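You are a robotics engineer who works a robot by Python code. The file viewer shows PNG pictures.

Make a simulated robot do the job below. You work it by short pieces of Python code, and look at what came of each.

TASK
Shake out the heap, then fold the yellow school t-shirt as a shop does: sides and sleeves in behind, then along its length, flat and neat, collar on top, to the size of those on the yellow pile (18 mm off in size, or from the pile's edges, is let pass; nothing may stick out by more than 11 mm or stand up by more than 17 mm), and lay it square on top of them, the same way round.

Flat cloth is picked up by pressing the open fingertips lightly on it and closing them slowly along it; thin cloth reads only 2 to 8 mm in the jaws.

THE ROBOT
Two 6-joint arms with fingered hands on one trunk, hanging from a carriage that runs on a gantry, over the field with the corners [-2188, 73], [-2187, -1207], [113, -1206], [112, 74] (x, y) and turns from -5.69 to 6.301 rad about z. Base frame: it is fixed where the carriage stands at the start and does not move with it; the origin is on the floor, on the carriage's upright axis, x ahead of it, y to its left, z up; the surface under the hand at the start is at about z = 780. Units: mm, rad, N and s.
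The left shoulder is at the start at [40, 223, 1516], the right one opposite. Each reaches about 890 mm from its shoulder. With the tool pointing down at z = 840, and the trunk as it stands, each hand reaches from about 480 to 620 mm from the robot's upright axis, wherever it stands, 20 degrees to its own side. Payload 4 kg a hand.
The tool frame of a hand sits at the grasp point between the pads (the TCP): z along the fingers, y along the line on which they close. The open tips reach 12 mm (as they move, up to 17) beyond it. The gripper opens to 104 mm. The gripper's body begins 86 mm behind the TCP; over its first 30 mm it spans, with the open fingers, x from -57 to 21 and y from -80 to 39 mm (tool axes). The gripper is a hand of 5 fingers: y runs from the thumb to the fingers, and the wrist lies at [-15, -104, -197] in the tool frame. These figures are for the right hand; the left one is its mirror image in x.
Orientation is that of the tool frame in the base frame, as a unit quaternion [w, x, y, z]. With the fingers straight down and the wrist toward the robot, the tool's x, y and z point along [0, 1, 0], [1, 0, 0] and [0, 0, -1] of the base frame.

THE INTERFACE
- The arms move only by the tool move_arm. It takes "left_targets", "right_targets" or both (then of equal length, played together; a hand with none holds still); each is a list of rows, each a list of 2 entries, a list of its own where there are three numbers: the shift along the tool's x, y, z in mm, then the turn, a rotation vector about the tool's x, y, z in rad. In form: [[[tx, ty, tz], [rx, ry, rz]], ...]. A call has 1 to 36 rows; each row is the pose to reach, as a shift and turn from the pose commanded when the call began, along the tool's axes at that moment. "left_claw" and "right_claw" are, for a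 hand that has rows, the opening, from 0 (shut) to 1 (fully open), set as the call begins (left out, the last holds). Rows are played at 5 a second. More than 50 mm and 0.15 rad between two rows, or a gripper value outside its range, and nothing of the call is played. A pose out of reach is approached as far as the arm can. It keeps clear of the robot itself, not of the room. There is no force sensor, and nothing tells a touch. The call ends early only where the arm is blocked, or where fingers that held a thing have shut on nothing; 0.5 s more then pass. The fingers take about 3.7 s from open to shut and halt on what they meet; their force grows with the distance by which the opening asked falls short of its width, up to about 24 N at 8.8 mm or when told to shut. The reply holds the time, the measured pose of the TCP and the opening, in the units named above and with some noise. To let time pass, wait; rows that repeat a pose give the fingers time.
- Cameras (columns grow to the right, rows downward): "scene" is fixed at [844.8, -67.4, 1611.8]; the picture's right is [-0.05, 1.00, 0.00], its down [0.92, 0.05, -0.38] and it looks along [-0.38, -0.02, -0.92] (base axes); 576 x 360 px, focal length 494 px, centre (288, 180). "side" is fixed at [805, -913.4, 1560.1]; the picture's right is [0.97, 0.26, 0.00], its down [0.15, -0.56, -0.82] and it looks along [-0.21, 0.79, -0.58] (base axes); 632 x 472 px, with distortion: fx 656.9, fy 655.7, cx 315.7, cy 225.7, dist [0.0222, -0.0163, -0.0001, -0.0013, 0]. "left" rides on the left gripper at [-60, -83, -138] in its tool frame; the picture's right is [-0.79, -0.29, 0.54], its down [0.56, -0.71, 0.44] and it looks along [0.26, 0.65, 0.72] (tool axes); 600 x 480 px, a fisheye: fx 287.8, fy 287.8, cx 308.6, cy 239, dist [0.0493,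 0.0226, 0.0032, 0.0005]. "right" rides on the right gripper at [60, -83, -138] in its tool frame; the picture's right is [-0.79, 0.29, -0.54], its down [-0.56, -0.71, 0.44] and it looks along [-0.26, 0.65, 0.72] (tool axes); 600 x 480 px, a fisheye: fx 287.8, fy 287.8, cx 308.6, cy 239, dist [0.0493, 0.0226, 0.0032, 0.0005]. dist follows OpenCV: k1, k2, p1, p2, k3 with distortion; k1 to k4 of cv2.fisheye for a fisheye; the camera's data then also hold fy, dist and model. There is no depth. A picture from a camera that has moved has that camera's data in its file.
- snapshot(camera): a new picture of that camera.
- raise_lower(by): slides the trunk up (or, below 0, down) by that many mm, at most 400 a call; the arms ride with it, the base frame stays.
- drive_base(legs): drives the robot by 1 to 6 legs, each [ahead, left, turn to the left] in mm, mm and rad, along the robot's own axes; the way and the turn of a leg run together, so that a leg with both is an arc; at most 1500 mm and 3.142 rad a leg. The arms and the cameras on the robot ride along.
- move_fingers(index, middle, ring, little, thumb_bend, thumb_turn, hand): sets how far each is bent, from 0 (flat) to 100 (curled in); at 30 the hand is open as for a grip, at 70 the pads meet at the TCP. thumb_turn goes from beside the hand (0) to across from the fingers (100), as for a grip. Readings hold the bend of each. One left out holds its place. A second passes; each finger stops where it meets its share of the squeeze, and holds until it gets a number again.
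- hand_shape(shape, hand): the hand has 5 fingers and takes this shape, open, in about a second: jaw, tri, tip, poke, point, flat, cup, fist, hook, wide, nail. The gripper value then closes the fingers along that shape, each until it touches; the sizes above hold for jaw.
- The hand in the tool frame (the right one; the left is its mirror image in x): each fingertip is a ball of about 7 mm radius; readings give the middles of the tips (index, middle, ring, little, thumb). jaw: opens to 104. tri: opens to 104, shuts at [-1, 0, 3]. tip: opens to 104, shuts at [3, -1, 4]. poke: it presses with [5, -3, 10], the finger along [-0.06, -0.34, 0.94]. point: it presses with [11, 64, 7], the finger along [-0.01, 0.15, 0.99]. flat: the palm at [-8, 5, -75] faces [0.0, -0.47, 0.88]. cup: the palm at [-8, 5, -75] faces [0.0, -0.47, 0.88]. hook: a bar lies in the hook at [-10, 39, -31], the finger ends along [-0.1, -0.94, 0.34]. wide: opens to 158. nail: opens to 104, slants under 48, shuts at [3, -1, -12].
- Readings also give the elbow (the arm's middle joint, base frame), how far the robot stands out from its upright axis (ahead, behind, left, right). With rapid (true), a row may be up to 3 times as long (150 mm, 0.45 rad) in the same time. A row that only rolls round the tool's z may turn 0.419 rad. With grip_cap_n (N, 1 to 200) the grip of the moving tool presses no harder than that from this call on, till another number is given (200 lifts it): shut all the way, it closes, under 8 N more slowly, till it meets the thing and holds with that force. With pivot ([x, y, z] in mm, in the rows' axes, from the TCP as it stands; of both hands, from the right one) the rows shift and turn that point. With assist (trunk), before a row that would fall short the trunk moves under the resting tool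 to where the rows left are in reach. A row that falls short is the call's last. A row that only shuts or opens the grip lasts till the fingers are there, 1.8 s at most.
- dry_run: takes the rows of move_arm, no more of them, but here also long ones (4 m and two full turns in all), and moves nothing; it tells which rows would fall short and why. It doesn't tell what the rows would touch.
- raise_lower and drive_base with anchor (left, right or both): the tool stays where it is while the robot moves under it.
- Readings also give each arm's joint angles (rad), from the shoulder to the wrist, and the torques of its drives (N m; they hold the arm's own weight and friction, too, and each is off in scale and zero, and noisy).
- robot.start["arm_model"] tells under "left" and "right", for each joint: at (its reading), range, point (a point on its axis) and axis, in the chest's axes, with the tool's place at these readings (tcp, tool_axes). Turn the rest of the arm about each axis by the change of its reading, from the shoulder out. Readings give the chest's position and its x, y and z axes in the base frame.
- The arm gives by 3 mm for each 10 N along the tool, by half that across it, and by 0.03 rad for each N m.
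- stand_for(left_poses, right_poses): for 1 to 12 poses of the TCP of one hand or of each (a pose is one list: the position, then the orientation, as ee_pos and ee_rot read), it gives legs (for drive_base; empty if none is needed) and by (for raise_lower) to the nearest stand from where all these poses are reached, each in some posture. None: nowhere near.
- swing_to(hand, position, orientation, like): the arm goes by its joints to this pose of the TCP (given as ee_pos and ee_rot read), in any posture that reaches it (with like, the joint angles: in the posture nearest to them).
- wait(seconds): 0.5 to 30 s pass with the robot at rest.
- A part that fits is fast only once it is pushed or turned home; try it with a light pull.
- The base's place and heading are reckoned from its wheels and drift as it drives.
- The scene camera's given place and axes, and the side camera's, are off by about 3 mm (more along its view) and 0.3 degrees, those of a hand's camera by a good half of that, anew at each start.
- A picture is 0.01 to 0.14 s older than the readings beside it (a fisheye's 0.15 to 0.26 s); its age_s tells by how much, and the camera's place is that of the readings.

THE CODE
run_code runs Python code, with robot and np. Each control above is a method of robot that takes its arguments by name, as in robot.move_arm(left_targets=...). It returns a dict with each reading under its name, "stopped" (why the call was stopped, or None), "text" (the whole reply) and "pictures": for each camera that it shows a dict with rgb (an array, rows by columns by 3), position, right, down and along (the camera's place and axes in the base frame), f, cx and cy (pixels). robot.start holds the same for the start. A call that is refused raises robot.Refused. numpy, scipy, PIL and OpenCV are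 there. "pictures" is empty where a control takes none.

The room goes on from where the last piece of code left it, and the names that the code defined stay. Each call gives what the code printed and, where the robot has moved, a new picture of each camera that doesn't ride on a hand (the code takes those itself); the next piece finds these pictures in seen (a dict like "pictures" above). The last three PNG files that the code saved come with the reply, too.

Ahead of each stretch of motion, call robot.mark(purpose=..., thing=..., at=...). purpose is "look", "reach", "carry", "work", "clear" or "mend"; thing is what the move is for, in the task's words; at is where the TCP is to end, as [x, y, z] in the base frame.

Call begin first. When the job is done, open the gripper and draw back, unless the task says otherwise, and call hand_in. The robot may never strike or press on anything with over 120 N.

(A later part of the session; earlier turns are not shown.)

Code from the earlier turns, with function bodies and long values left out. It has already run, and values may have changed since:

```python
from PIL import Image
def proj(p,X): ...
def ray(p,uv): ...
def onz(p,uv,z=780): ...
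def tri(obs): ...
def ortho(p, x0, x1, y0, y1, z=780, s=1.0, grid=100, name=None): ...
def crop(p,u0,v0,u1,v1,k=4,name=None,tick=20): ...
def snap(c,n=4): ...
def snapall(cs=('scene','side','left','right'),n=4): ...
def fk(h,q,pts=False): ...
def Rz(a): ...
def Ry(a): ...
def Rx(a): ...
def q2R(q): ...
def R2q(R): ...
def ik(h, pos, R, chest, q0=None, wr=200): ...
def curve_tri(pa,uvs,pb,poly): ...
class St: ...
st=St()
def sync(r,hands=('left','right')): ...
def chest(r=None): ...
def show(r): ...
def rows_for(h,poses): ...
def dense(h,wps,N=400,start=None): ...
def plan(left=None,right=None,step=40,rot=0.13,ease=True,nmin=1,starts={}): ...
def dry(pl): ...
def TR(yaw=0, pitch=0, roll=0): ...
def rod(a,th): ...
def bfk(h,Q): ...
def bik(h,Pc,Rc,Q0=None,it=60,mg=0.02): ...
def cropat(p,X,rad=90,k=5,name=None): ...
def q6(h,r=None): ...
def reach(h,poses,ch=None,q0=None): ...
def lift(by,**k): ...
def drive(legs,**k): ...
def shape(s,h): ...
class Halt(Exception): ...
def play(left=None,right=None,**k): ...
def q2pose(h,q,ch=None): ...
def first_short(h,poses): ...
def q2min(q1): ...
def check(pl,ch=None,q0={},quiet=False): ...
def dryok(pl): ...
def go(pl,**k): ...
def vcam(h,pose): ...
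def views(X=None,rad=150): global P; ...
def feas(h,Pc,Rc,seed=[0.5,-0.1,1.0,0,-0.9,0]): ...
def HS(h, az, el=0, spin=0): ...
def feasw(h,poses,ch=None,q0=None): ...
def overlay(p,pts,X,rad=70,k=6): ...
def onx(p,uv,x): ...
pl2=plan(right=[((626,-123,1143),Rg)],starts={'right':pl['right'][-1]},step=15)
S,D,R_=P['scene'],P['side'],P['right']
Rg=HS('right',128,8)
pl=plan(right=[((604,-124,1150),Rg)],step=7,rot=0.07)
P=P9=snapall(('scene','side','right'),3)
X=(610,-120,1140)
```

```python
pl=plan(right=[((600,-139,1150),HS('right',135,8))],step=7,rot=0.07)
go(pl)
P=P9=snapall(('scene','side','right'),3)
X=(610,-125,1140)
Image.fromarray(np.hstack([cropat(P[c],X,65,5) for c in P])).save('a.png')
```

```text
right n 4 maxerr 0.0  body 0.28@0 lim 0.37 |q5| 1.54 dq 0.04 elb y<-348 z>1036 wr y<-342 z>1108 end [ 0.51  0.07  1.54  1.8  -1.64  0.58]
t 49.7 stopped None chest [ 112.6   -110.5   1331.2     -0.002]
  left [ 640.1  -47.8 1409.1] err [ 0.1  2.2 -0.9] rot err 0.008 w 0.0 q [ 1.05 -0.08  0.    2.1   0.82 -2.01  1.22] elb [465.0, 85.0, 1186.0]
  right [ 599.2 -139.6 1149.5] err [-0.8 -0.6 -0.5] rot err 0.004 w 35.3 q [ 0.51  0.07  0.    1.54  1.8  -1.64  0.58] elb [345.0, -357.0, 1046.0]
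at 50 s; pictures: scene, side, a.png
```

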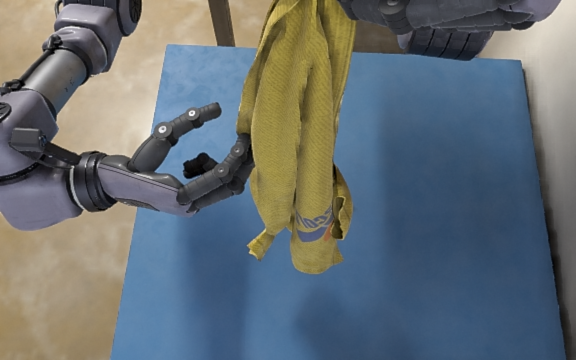

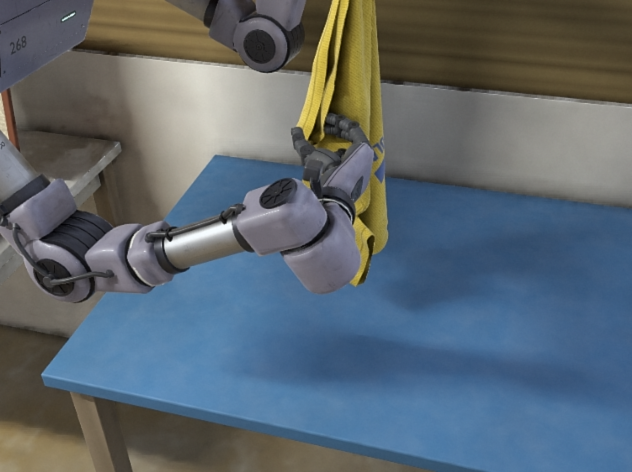

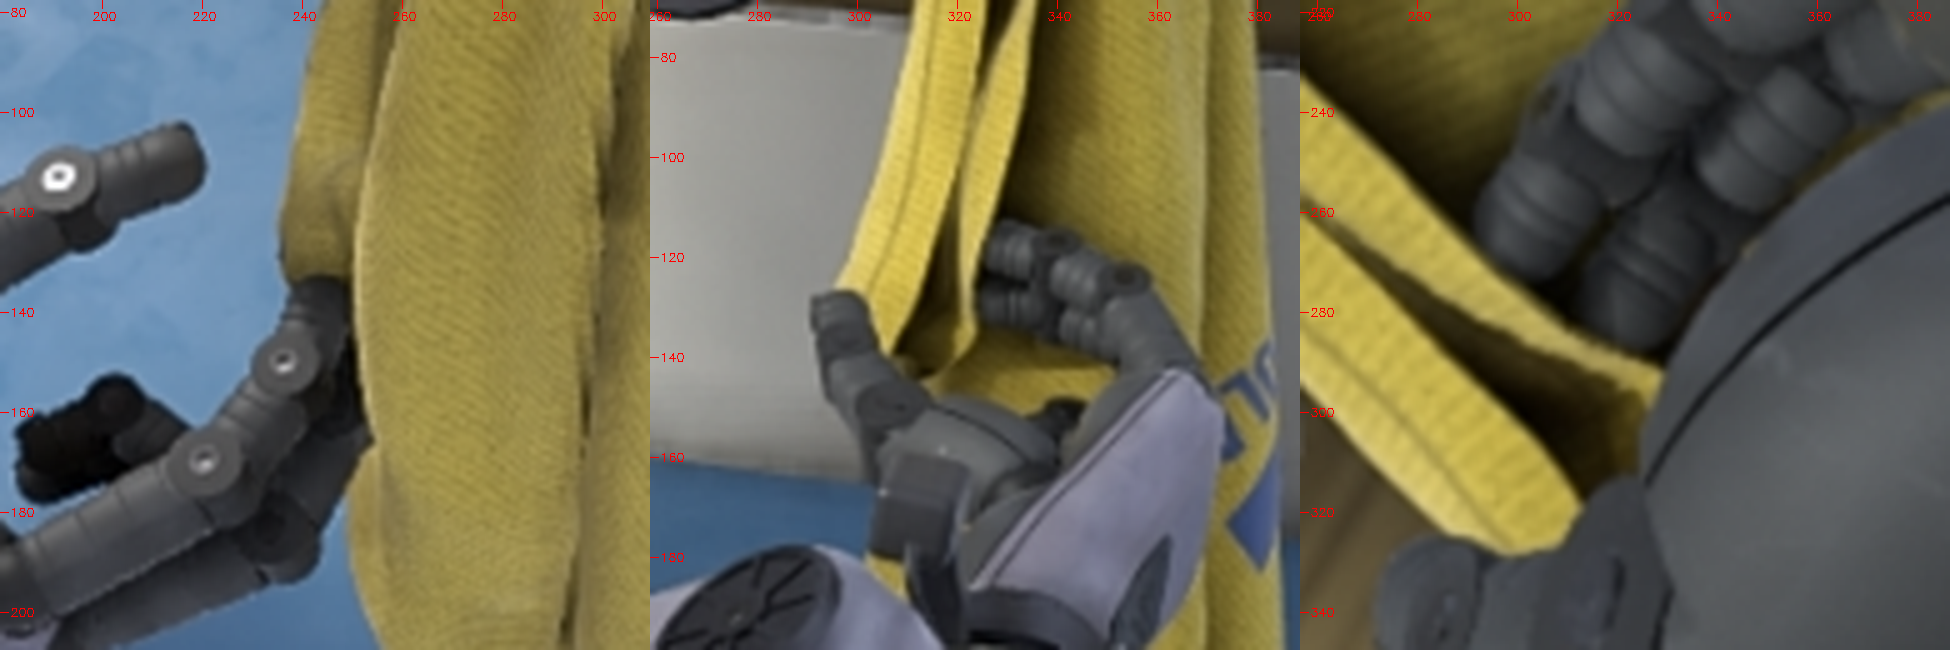

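```python
P=snapall(('scene','side','right'),6)
S,D,R_=P['scene'],P['side'],P['right']
a=crop(D,285,85,355,165,11,tick=10); b=crop(R_,235,230,345,345,8,tick=10)
im=np.zeros((920,1650,3),np.uint8);im[:880,:770]=a;im[:,770:]=b;Image.fromarray(im).save('a.png')
T=np.array(st.r['right_ee_pos']);Rt=q2R(st.r['right_ee_rot'])
def ctool(pa,uvs,pb,poly):
    poly=np.array(poly,float); t=np.linspace(0,len(poly)-1,200)
    c=np.stack([np.interp(t,np.arange(len(poly)),poly[:,i]) for i in (0,1)],-1)
    for uv in uvs:
        best=min((tri([(pa,uv),(pb,x)]) for x in c),key=lambda z:z[1][0])
        print(uv,best,'tool',(Rt.T@(best[0]-T)).round(0))
print('back lip');ctool(D,[(319.5,105),(315,122),(309,137)],R_,[(258,262),(280,279),(300,302),(312,318)])
print('front strip left');ctool(D,[(321,110),(321,122),(323,135)],R_,[(258,254),(280,270),(300,283),(322,295)])
print('front strip right');ctool(D,[(329,105),(325,118),(324,130)],R_,[(258,234),(290,266),(310,285),(329,292)])
```

```text
back lip
(319.5, 105) (array([ 602.3, -124.9, 1182.5]), [0.0, 0.0]) tool [32. 13. 13.]
(315, 122) (array([ 595.5, -122.8, 1155.5]), [0.0, 0.0]) tool [ 4.  9. 15.]
(309, 137) (array([ 590.2, -135.3, 1138.1]), [0.0, 0.0]) tool [-13.  -3.   8.]
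front strip left
(321, 110) (array([ 602. , -113.1, 1169.7]), [0.5, 0.5]) tool [18. 21. 19.]
(321, 122) (array([ 596.9,  -95.5, 1142.6]), [0.0, 0.0]) tool [-11.  29.  32.]
(323, 135) (array([ 604.6, -121.5, 1136.4]), [1.9, 1.9]) tool [-14.  17.   7.]
front strip right
(329, 105) (array([ 613.7, -117.5, 1180.5]), [0.0, 0.0]) tool [30. 26. 10.]
(325, 118) (array([ 609.8, -123.9, 1163.8]), [0.0, 0.0]) tool [14. 19.  6.]
(324, 130) (array([ 598.3,  -82.9, 1124. ]), [0.0, 0.0]) tool [-31.  39.  37.]
at 51 s; pictures: a.png
```

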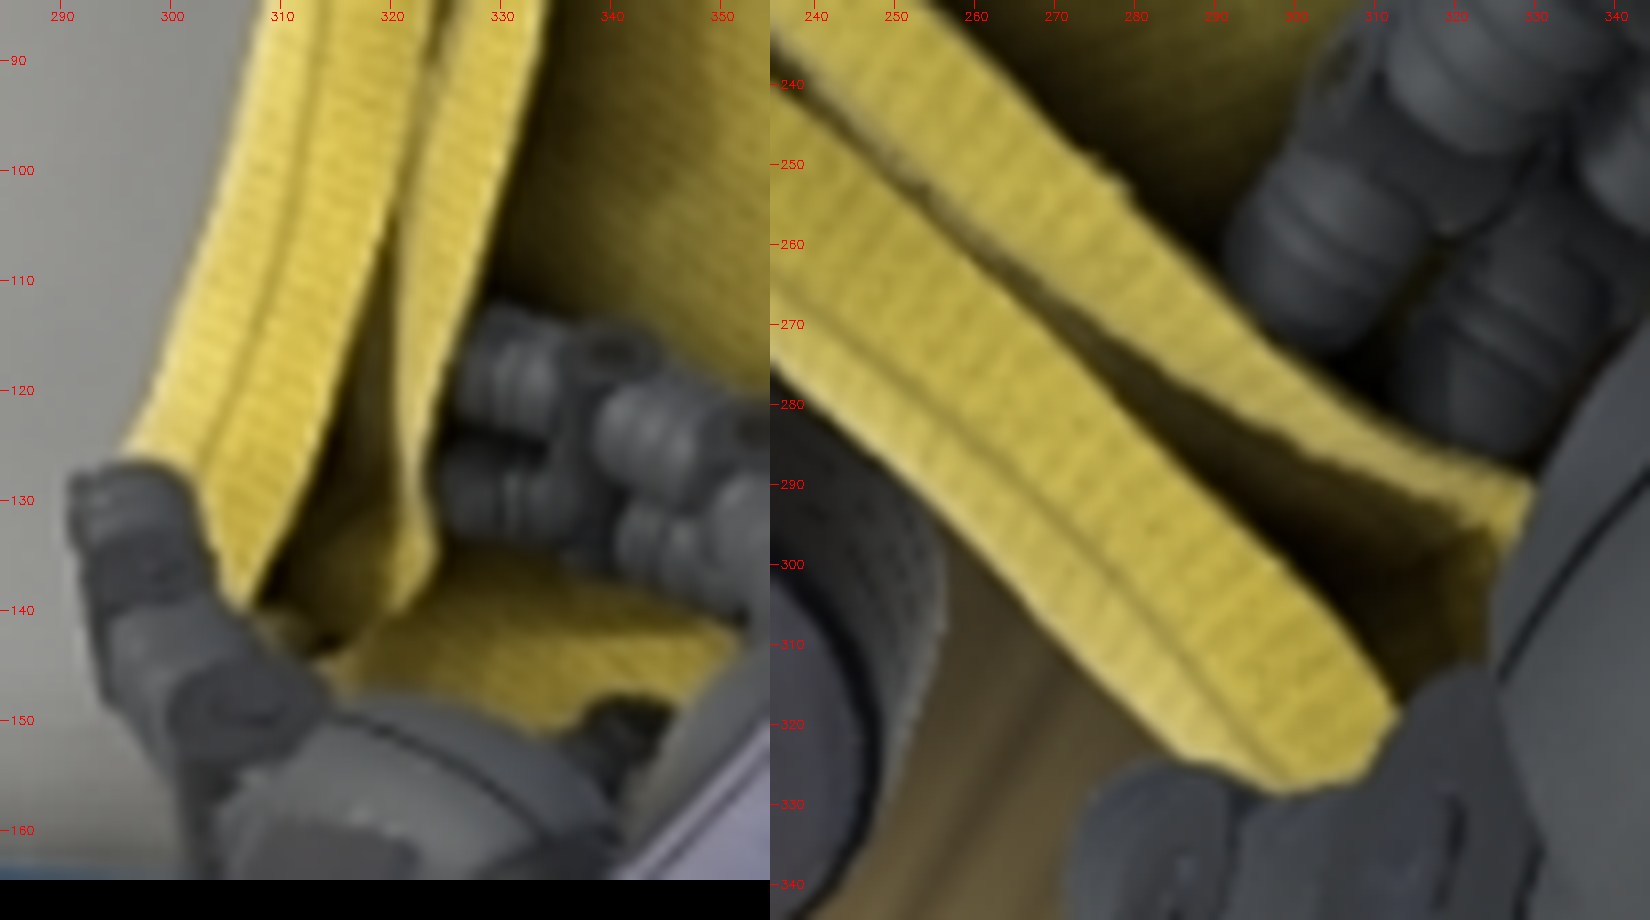

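```python
robot.mark(purpose='mend',thing='other hem corner of the yellow t-shirt',at=[662,-146,1200])
Rg=HS('right',138,0)
pl=plan(right=[((650,-152,1160),HS('right',135,4)),((664,-146,1202),Rg)],step=20)
go(pl,rc=0.28)
robot.wait(seconds=1.0)
P=snapall(('scene','side','right'),4)
X=(640,-120,1190)
Image.fromarray(np.hstack([cropat(P[c],X,65,5) for c in P])).save('a.png')
print(st.r['right_fingertips'])
```

```text
right n 6 maxerr 0.0  body 0.34@0 lim 0.25 |q5| 1.65 dq 0.09 elb y<-354 z>1053 wr y<-353 z>1110 end [ 0.83  0.06  1.24  1.72 -1.76  0.51]
t 52.8 stopped None chest [ 112.7   -110.4   1331.2     -0.002]
  left [ 640.3  -47.8 1409.2] err [ 0.3  2.2 -0.8] rot err 0.008 w 0.0 q [ 1.05 -0.08  0.    2.1   0.82 -2.01  1.22] elb [465.0, 85.0, 1186.0]
  right [ 662.9 -146.2 1202.3] err [-1.1 -0.2  0.3] rot err 0.007 w 29.3 q [ 0.83  0.06  0.    1.25  1.72 -1.76  0.51] elb [425.0, -354.0, 1120.0]
[[7.3, 22.2, 4.2], [-9.9, 22.1, 3.9], [-25.2, -7.1, -54.7], [-42.2, -9.0, -62.3], [-0.6, -22.1, 3.3]]
at 54 s; pictures: scene, side, a.png
```

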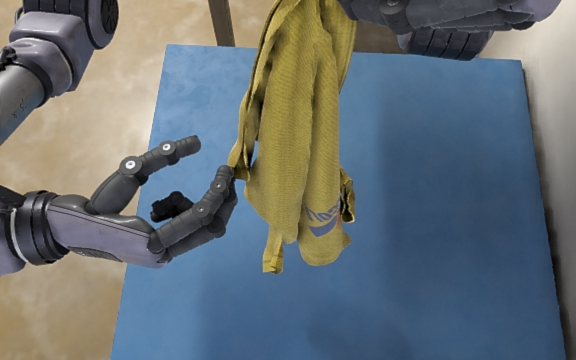

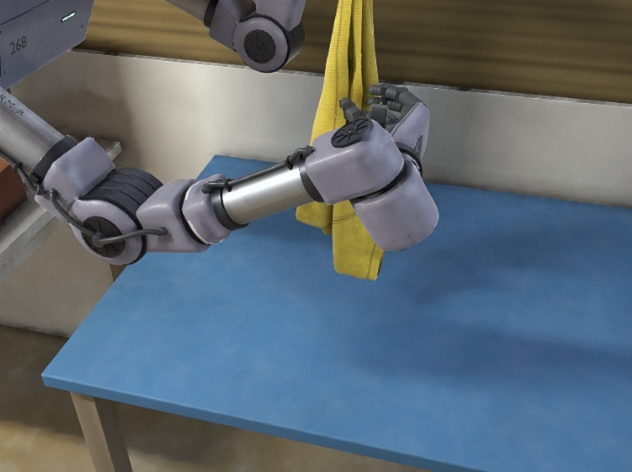

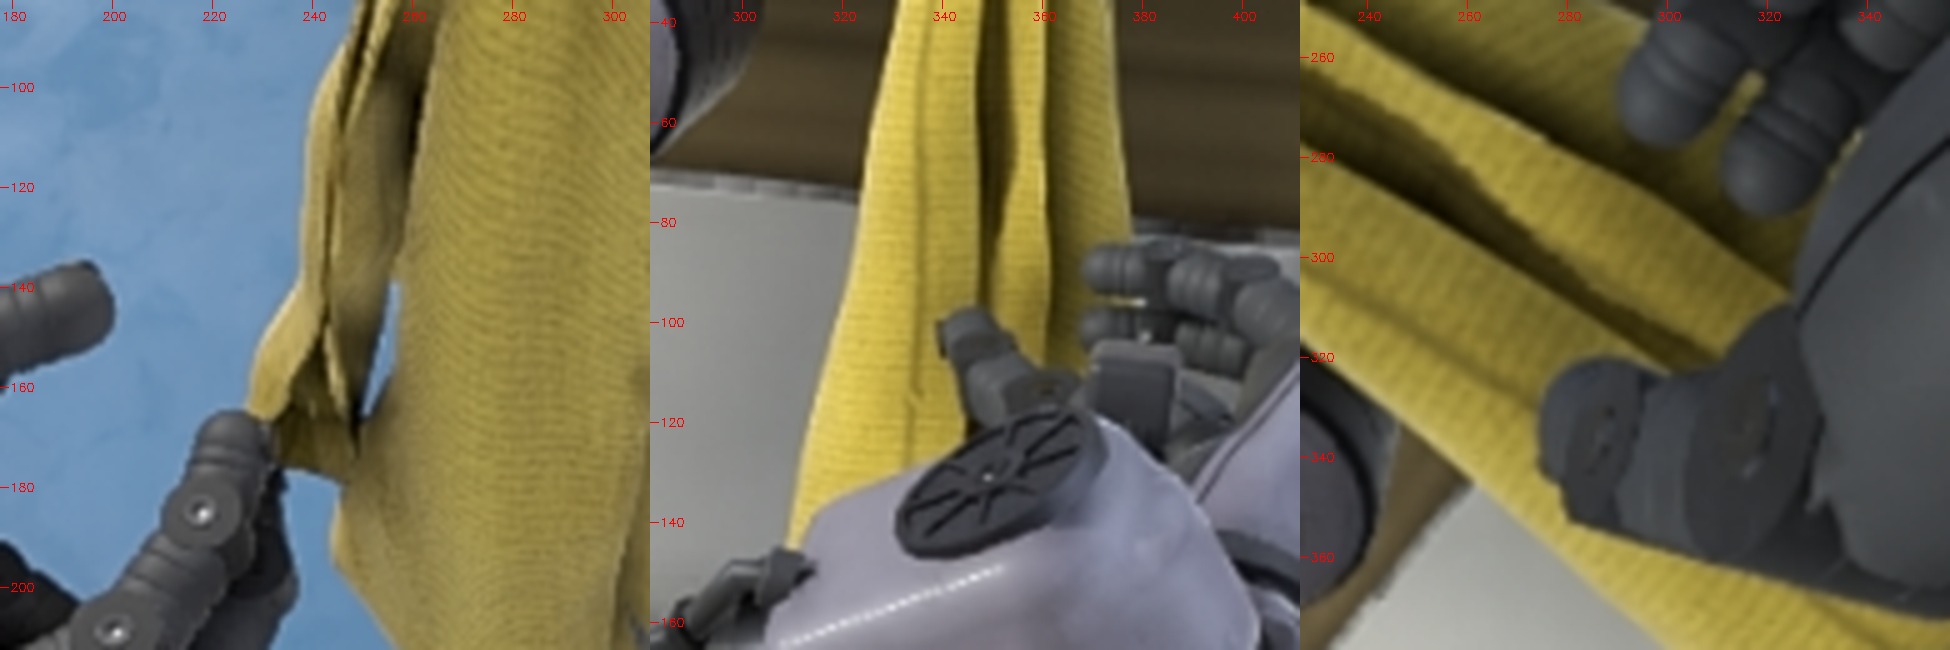

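```python
S,D,R_=P['scene'],P['side'],P['right']
print('front lip');curve_tri(D,[(361,45),(360.5,60),(360.5,75),(361,90),(361.5,105)],S,[(258,80),(250,97),(246,115),(243.5,135),(244,150),(249,175)])
print('back lip');curve_tri(D,[(347,60),(347.5,75),(347,90)],S,[(252,80),(246,102),(243.5,125),(242,145),(236,162)])
print('body');
for x in (650,660,670): print(x,onx(S,np.array([(262,105.),(260,120.),(258,145),(256,160)]),x).round(0).tolist())
```

```text
front lip
(361, 45) (array([ 652.8, -111.2, 1265. ]), [0.1, 0.1])
(360.5, 60) (array([ 653.6, -113.9, 1246.2]), [0.0, 0.0])
(360.5, 75) (array([ 654.6, -115.3, 1226.7]), [0.1, 0.1])
(361, 90) (array([ 656.1, -115.6, 1206.2]), [0.1, 0.1])
(361.5, 105) (array([ 657.6, -115.1, 1184.7]), [0.1, 0.1])
back lip
(347, 60) (array([ 636. , -114.8, 1244.9]), [0.0, 0.0])
(347.5, 75) (array([ 637.8, -117.3, 1225.7]), [0.1, 0.1])
(347, 90) (array([ 638.1, -119.7, 1205.9]), [0.1, 0.1])
body
650 [[650.0, -97.0, 1287.0], [650.0, -100.0, 1263.0], [650.0, -104.0, 1218.0], [650.0, -108.0, 1186.0]]
660 [[660.0, -95.0, 1303.0], [660.0, -98.0, 1281.0], [660.0, -102.0, 1238.0], [660.0, -105.0, 1208.0]]
670 [[670.0, -94.0, 1320.0], [670.0, -96.0, 1299.0], [670.0, -100.0, 1259.0], [670.0, -103.0, 1230.0]]
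at 54 s; pictures: none, as the robot has not moved
```

```python
robot.mark(purpose='reach',thing='other hem corner of the yellow t-shirt',at=[616,-122,1230])
pl=plan(right=[((658,-126,1228),Rg),((616,-122,1230),Rg)],step=16)
go(pl)
P=snapall(('scene','side','right'),3)
X=(620,-120,1210)
Image.fromarray(np.hstack([cropat(P[c],X,65,5) for c in P])).save('a.png')
```

```text
right n 6 maxerr 0.0  body 0.34@5 lim 0.25 |q5| 1.72 dq 0.09 elb y<-338 z>1087 wr y<-332 z>1193 end [ 0.7   0.01  1.57  1.71 -1.72  0.71]
t 55.6 stopped None chest [ 112.7   -110.4   1331.2     -0.002]
  left [ 640.3  -47.6 1409.2] err [ 0.3  2.4 -0.8] rot err 0.008 w 0.0 q [ 1.05 -0.08  0.    2.1   0.82 -2.01  1.22] elb [466.0, 85.0, 1186.0]
  right [ 615.  -122.2 1230. ] err [-1.  -0.2 -0. ] rot err 0.002 w 29.3 q [ 0.7   0.01  0.    1.57  1.71 -1.72  0.71] elb [396.0, -338.9, 1087.0]
at 56 s; pictures: scene, side, a.png
```

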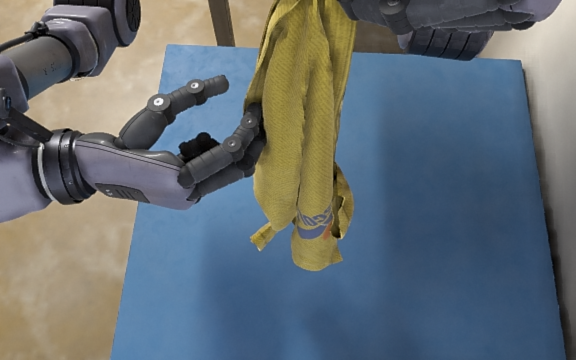

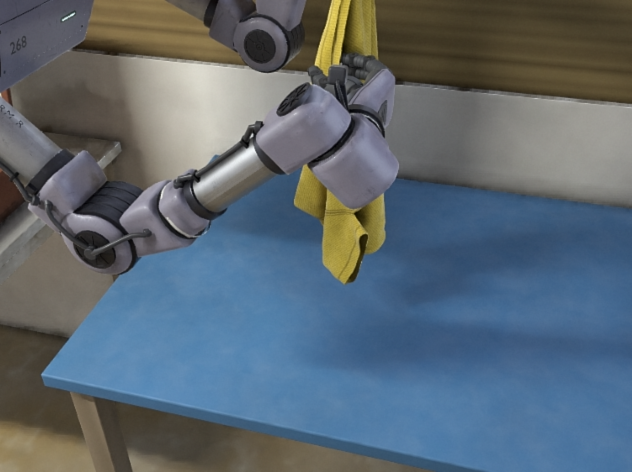

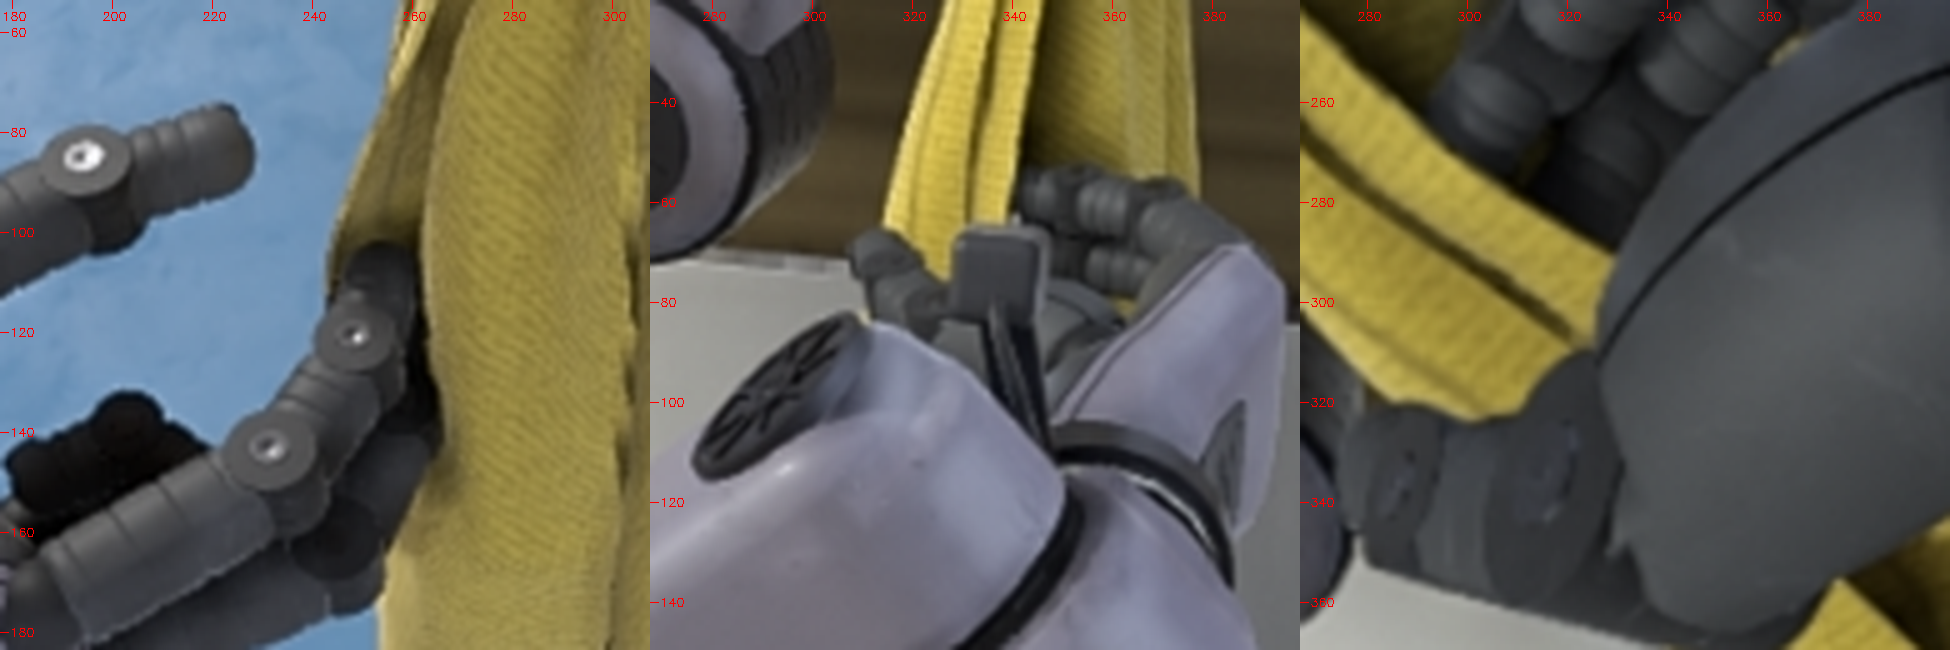

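```python
Rg=HS('right',136,0,14)
pl=plan(right=[((606,-126,1158),Rg)],step=14)
go(pl)
P=snapall(('scene','side','right'),3)
X=(610,-120,1160)
Image.fromarray(np.hstack([cropat(P[c],X,65,5) for c in P])).save('a.png')
```

```text
right n 7 maxerr 0.0  body 0.30@6 lim 0.21 |q5| 1.73 dq 0.03 elb y<-337 z>1063 wr y<-332 z>1169 end [ 0.6   0.01  1.6   1.56 -1.8   0.81]
t 60.0 stopped None chest [ 112.6   -110.4   1331.2     -0.002]
  left [ 640.2  -47.7 1409.2] err [ 0.2  2.3 -0.8] rot err 0.008 w 0.0 q [ 1.05 -0.08  0.    2.1   0.82 -2.01  1.22] elb [465.0, 85.0, 1186.0]
  right [ 604.8 -126.2 1157.8] err [-1.2 -0.2 -0.2] rot err 0.005 w 29.3 q [ 0.59  0.01  0.    1.6   1.56 -1.8   0.8 ] elb [369.0, -337.0, 1063.0]
at 60 s; pictures: scene, side, a.png
```

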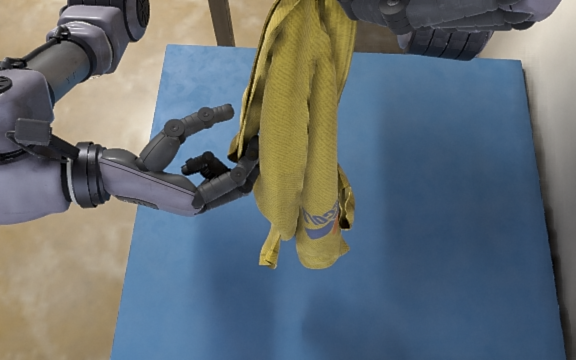

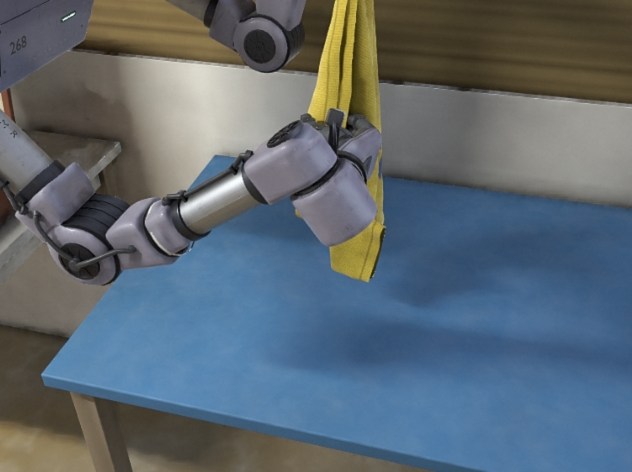

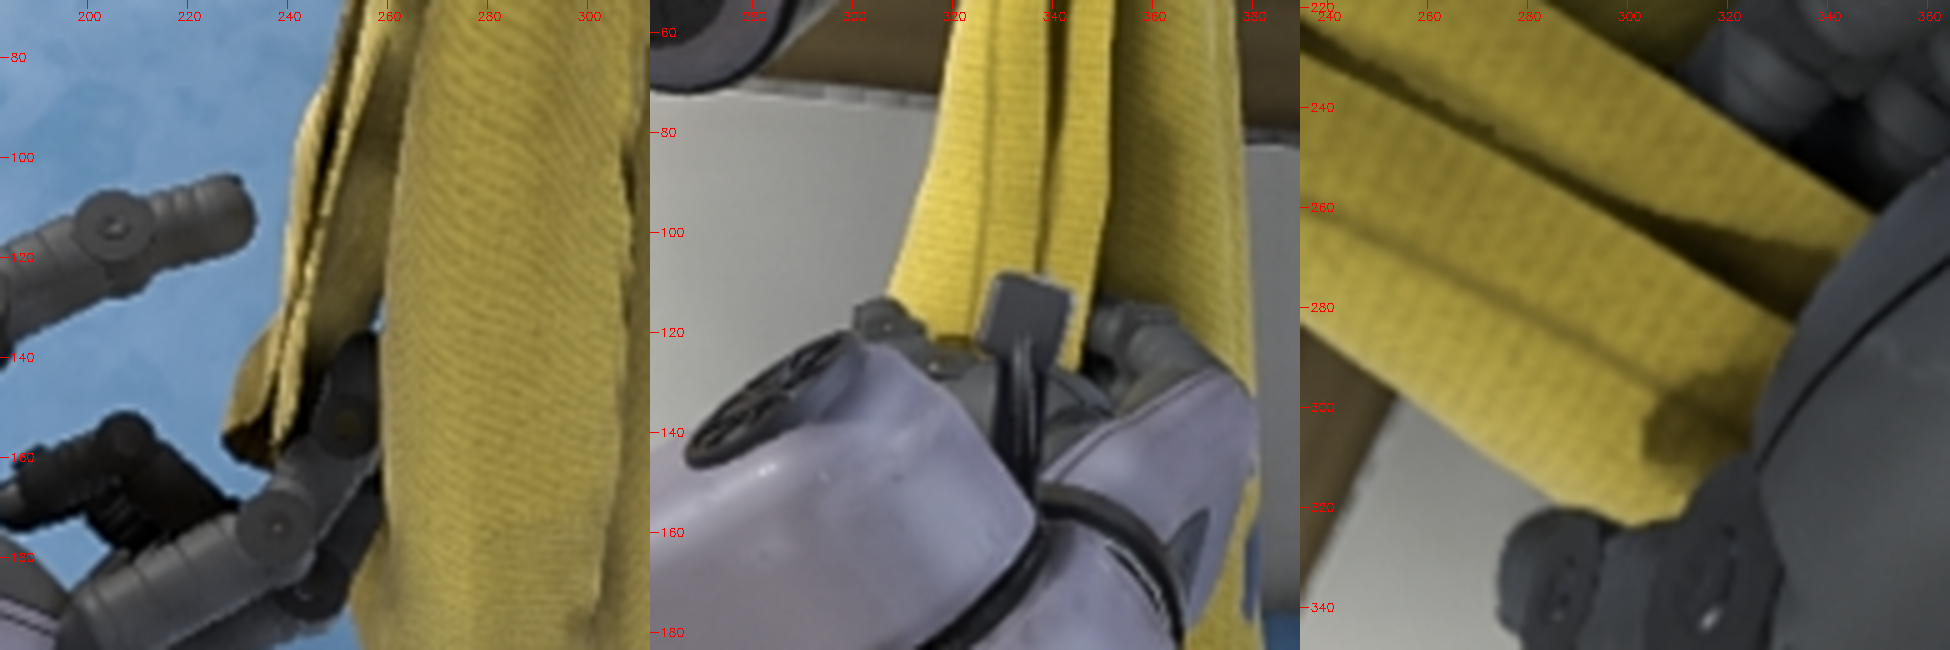

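```python
pl=plan(right=[((607,-127,1147),Rg)],step=12)
go(pl,rc=0)
r=play(right=[st.cmd['right']],rc=0); print(r['right_fingertips'])
P=snapall(('scene','side','right'),3)
Image.fromarray(np.hstack([cropat(P[c],X,65,5) for c in P])).save('a.png')
# candidate holding poses for the spread
for z in (1330,1400):
  for az,el in [(90,-45),(90,-60),(80,-45),(70,-45)]:
    okl,Ql,pl_=feasw('left',[((640,25,z),HS('left',-az,el))]);okr,Qr,_=feasw('right',[((640,-245,z),HS('right',az,el))])
    print(z,az,el,okl,Ql[0].round(2),okr,Qr[0].round(2))
```

```text
right n 1 maxerr 0.0  body 0.30@0 lim 0.21 |q5| 1.80 dq 0.03 elb y<-337 z>1062 wr y<-340 z>1158 end [ 0.59  0.01  1.58  1.55 -1.8   0.78]
t 61.0 stopped None chest [ 112.7   -110.4   1331.2     -0.002]
  left [ 640.2  -47.7 1409.2] err [ 0.2  2.3 -0.8] rot err 0.008 w 0.0 q [ 1.05 -0.08  0.    2.1   0.82 -2.01  1.22] elb [465.0, 85.0, 1186.0]
  right [ 605.8 -127.5 1146.8] err [-1.2 -0.5 -0.2] rot err 0.008 w 16.7 q [ 0.58  0.01  0.    1.58  1.56 -1.79  0.77] elb [367.0, -338.0, 1061.0]
t 61.7 stopped None chest [ 112.6   -110.4   1331.2     -0.002]
  left [ 640.2  -47.7 1409.2] err [ 0.2  2.3 -0.8] rot err 0.008 w 0.0 q [ 1.05 -0.08  0.    2.1   0.82 -2.01  1.22] elb [465.0, 85.0, 1186.0]
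  right [ 605.6 -127.3 1146.8] err [-1.4 -0.3 -0.2] rot err 0.009 w 0.0 q [ 0.58  0.01  0.    1.58  1.56 -1.79  0.77] elb [367.0, -337.0, 1061.0]
[[6.2, 5.8, 4.9], [-9.8, 3.7, 4.9], [-25.2, -7.1, -54.7], [-42.2, -9.0, -62.3], [0.4, -9.6, 3.9]]
1330 90 -45 [False] [ 0.94  0.09  2.16  0.83 -1.99  1.04] [False] [ 0.94  0.08  2.16  0.82 -1.99  1.03]
1330 90 -60 [False] [ 1.07 -0.09  2.1   0.48 -1.99  0.73] [False] [ 1.08 -0.1   2.09  0.47 -1.99  0.72]
1330 80 -45 [False] [ 0.94 -0.04  2.22  0.53 -1.99  1.01] [False] [ 0.94 -0.05  2.21  0.52 -1.99  1.  ]
1330 70 -45 [False] [ 0.95 -0.21  2.23  0.15 -1.99  0.89] [False] [ 0.96 -0.23  2.23  0.14 -1.99  0.88]
1400 90 -45 [False] [ 1.14  0.1   2.06  0.9  -1.99  1.12] [False] [ 1.14  0.09  2.06  0.89 -1.99  1.12]
1400 90 -60 [False] [ 1.28 -0.05  1.99  0.59 -1.99  0.85] [False] [ 1.28 -0.06  1.99  0.58 -1.99  0.84]
1400 80 -45 [False] [ 1.15 -0.01  2.13  0.62 -1.99  1.12] [False] [ 1.15 -0.02  2.13  0.61 -1.99  1.11]
1400 70 -45 [False] [ 1.17 -0.17  2.15  0.24 -1.99  1.  ] [False] [ 1.17 -0.18  2.15  0.23 -1.99  1.  ]
at 62 s; pictures: scene, side, a.png
```

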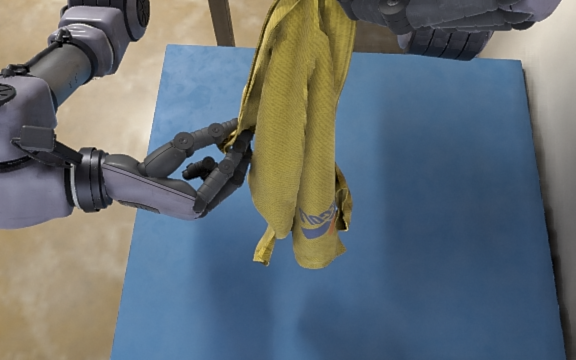

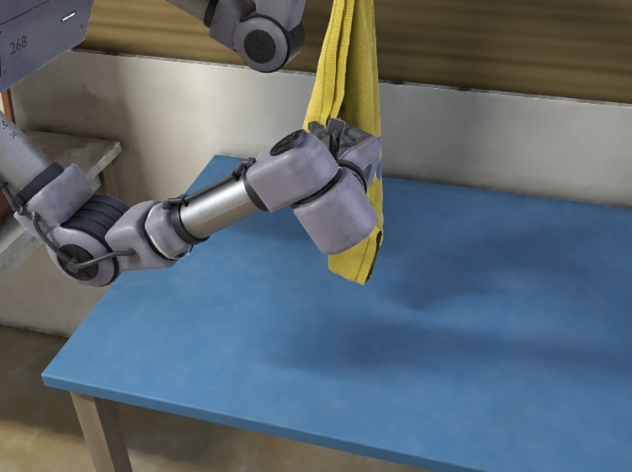

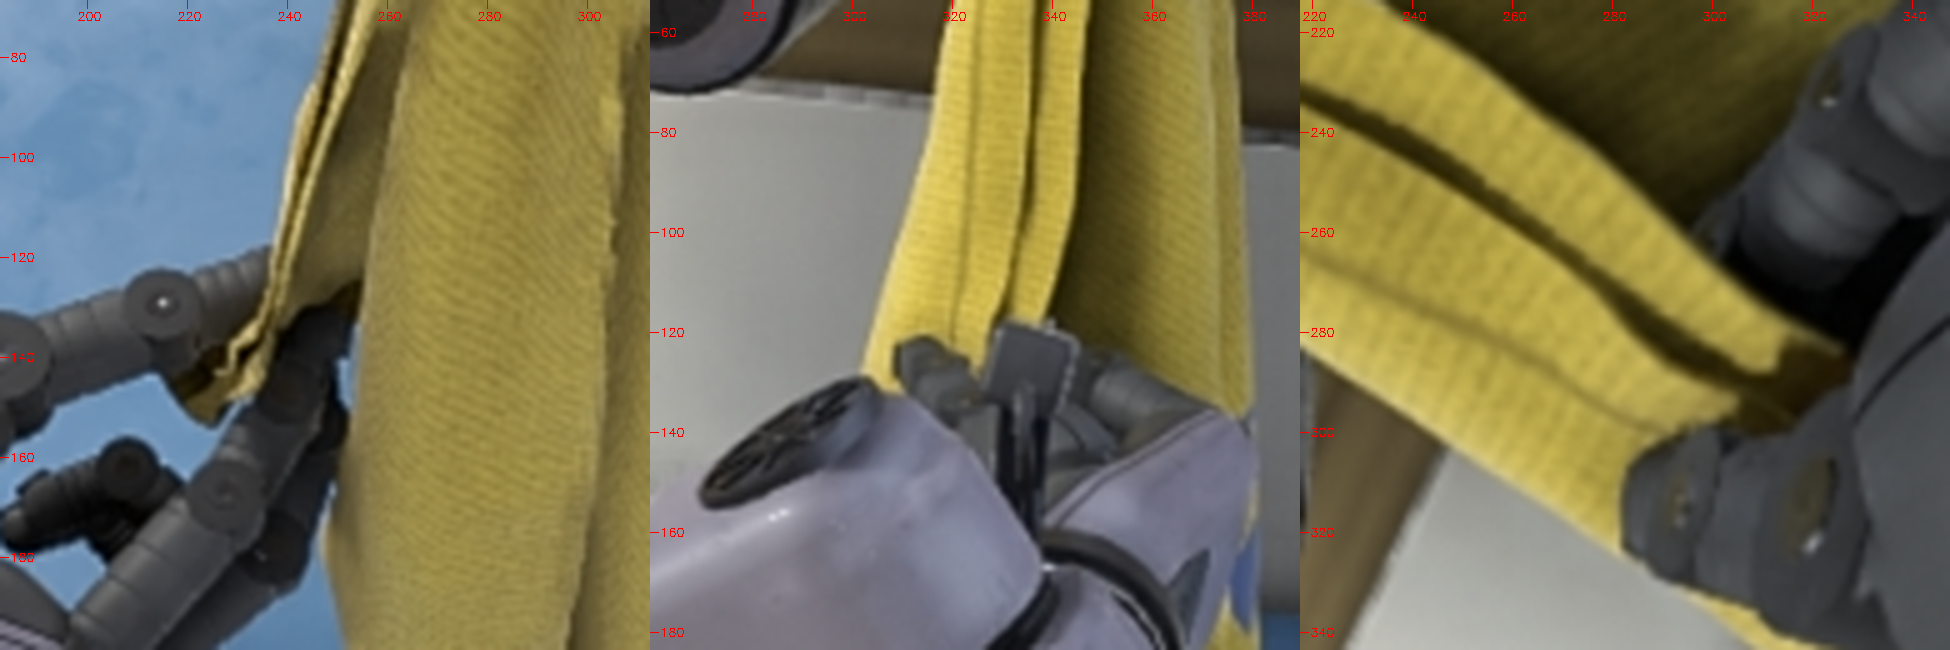

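```python
for x in (640,700):
  for z in (1290,1330):
    o=[(az,el,sp) for az in (75,90) for el in (-15,-25,-35,-45) for sp in (0,)]
    ok,Q,_=feasw('right',[((x,-250,z),HS('right',*a)) for a in o])
    print(x,z,[(a,q[4].round(2)) for a,k,q in zip(o,ok,Q) if k])
def TRh(h,yaw,pitch,roll): return TR(yaw,pitch,roll if h=='right' else -roll)
for th,Dy in [(55,500),(55,450),(50,450),(60,520)]:
    ch=(112.6,-Dy,1331,np.radians(th))
    for z in (800,850):
        o=[(y,r) for y in (60,75,90) for r in (15,30,45)]
        okl,Ql,_=feasw('left',[((330,0,z),TRh('left',y,0,r)) for y,r in o],ch,[0.5,-0.1,1.0,0.5,-0.9,0])
        okr,Qr,_=feasw('right',[((610,0,z),TRh('right',y,0,r)) for y,r in o],ch,[0.5,-0.1,1.0,0.5,-0.9,0])
        print(th,Dy,z,'L',[a for a,k in zip(o,okl) if k],'R',[a for a,k in zip(o,okr) if k])
```

```text
640 1290 [((75, -15, 0), np.float64(-1.47)), ((75, -25, 0), np.float64(-1.72)), ((75, -35, 0), np.float64(-1.96)), ((90, -15, 0), np.float64(-1.33)), ((90, -25, 0), np.float64(-1.56)), ((90, -35, 0), np.float64(-1.8))]
640 1330 [((75, -15, 0), np.float64(-1.56)), ((75, -25, 0), np.float64(-1.8)), ((90, -15, 0), np.float64(-1.39)), ((90, -25, 0), np.float64(-1.62)), ((90, -35, 0), np.float64(-1.86))]
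700 1290 [((75, -15, 0), np.float64(-1.42)), ((75, -25, 0), np.float64(-1.63)), ((75, -35, 0), np.float64(-1.82)), ((75, -45, 0), np.float64(-1.98)), ((90, -15, 0), np.float64(-1.37)), ((90, -25, 0), np.float64(-1.56)), ((90, -35, 0), np.float64(-1.76)), ((90, -45, 0), np.float64(-1.93))]
700 1330 [((75, -15, 0), np.float64(-1.5)), ((75, -25, 0), np.float64(-1.7)), ((75, -35, 0), np.float64(-1.89)), ((90, -15, 0), np.float64(-1.43)), ((90, -25, 0), np.float64(-1.62)), ((90, -35, 0), np.float64(-1.81)), ((90, -45, 0), np.float64(-1.99))]
55 500 800 L [(60, 30), (60, 45), (75, 45)] R [(60, 15)]
55 500 850 L [(60, 45)] R [(60, 15), (60, 30), (60, 45), (75, 15)]
55 450 800 L [(60, 45)] R [(60, 15), (60, 30), (60, 45), (75, 15), (90, 15)]
55 450 850 L [(60, 45)] R [(60, 15), (60, 30), (60, 45), (75, 15), (75, 30), (90, 15)]
50 450 800 L [(60, 45)] R [(60, 15), (60, 30), (75, 15)]
50 450 850 L [(60, 45)] R [(60, 15), (60, 30), (60, 45), (75, 15), (75, 30), (90, 15)]
60 520 800 L [(60, 45)] R [(60, 15)]
60 520 850 L [(60, 45)] R [(60, 15), (60, 30), (60, 45), (75, 15)]
at 62 s; pictures: none, as the robot has not moved
```

```python
pl=plan(left=[((665,-20,1375),HS('left',-91,-30)),((690,28,1320),HS('left',-90,-35))],right=[((635,-205,1205),HS('right',112,-14,6)),((690,-248,1320),HS('right',90,-35))],step=35)
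print([round(np.linalg.norm(a[0]-b[0])) for a,b in zip(pl['left'],pl['right'])])
robot.mark(purpose='work',thing='spread and shake out the yellow t-shirt',at=[690,-248,1320])
go(pl)
robot.wait(seconds=1.0)
P10=views()
Image.fromarray(P['scene']['rgb']).resize((1728,1080),Image.LANCZOS).save('b.png')
```

```text
[273, 267, 260, 254, 251, 251, 256, 268, 276]
left n 9 maxerr 6.6 [0] body 0.32@0 lim 0.02 |q5| 1.81 dq 0.04 elb y<171 z>1139 wr y<198 z>1421 end [ 0.88  0.17  2.    0.92 -1.81  1.03]
right n 9 maxerr 0.0  body 0.33@0 lim 0.19 |q5| 1.53 dq 0.13 elb y<-350 z>1055 wr y<-355 z>1168 end [ 0.88  0.16  2.    0.91 -1.82  1.02]
t 64.2 stopped None chest [ 112.6   -110.4   1331.2     -0.002]
  left [ 689.1   30.  1318.9] err [-0.9  2.  -1.1] rot err 0.003 w 0.0 q [ 0.88  0.18  0.    2.01  0.93 -1.8   1.03] elb [433.0, 175.0, 1138.0]
  right [ 689.  -248.6 1320.1] err [-1.  -0.6  0.1] rot err 0.004 w 0.0 q [ 0.88  0.16  0.    2.    0.92 -1.82  1.02] elb [434.0, -390.0, 1139.0]
at 65 s; pictures: scene, side, a.png, b.png
```

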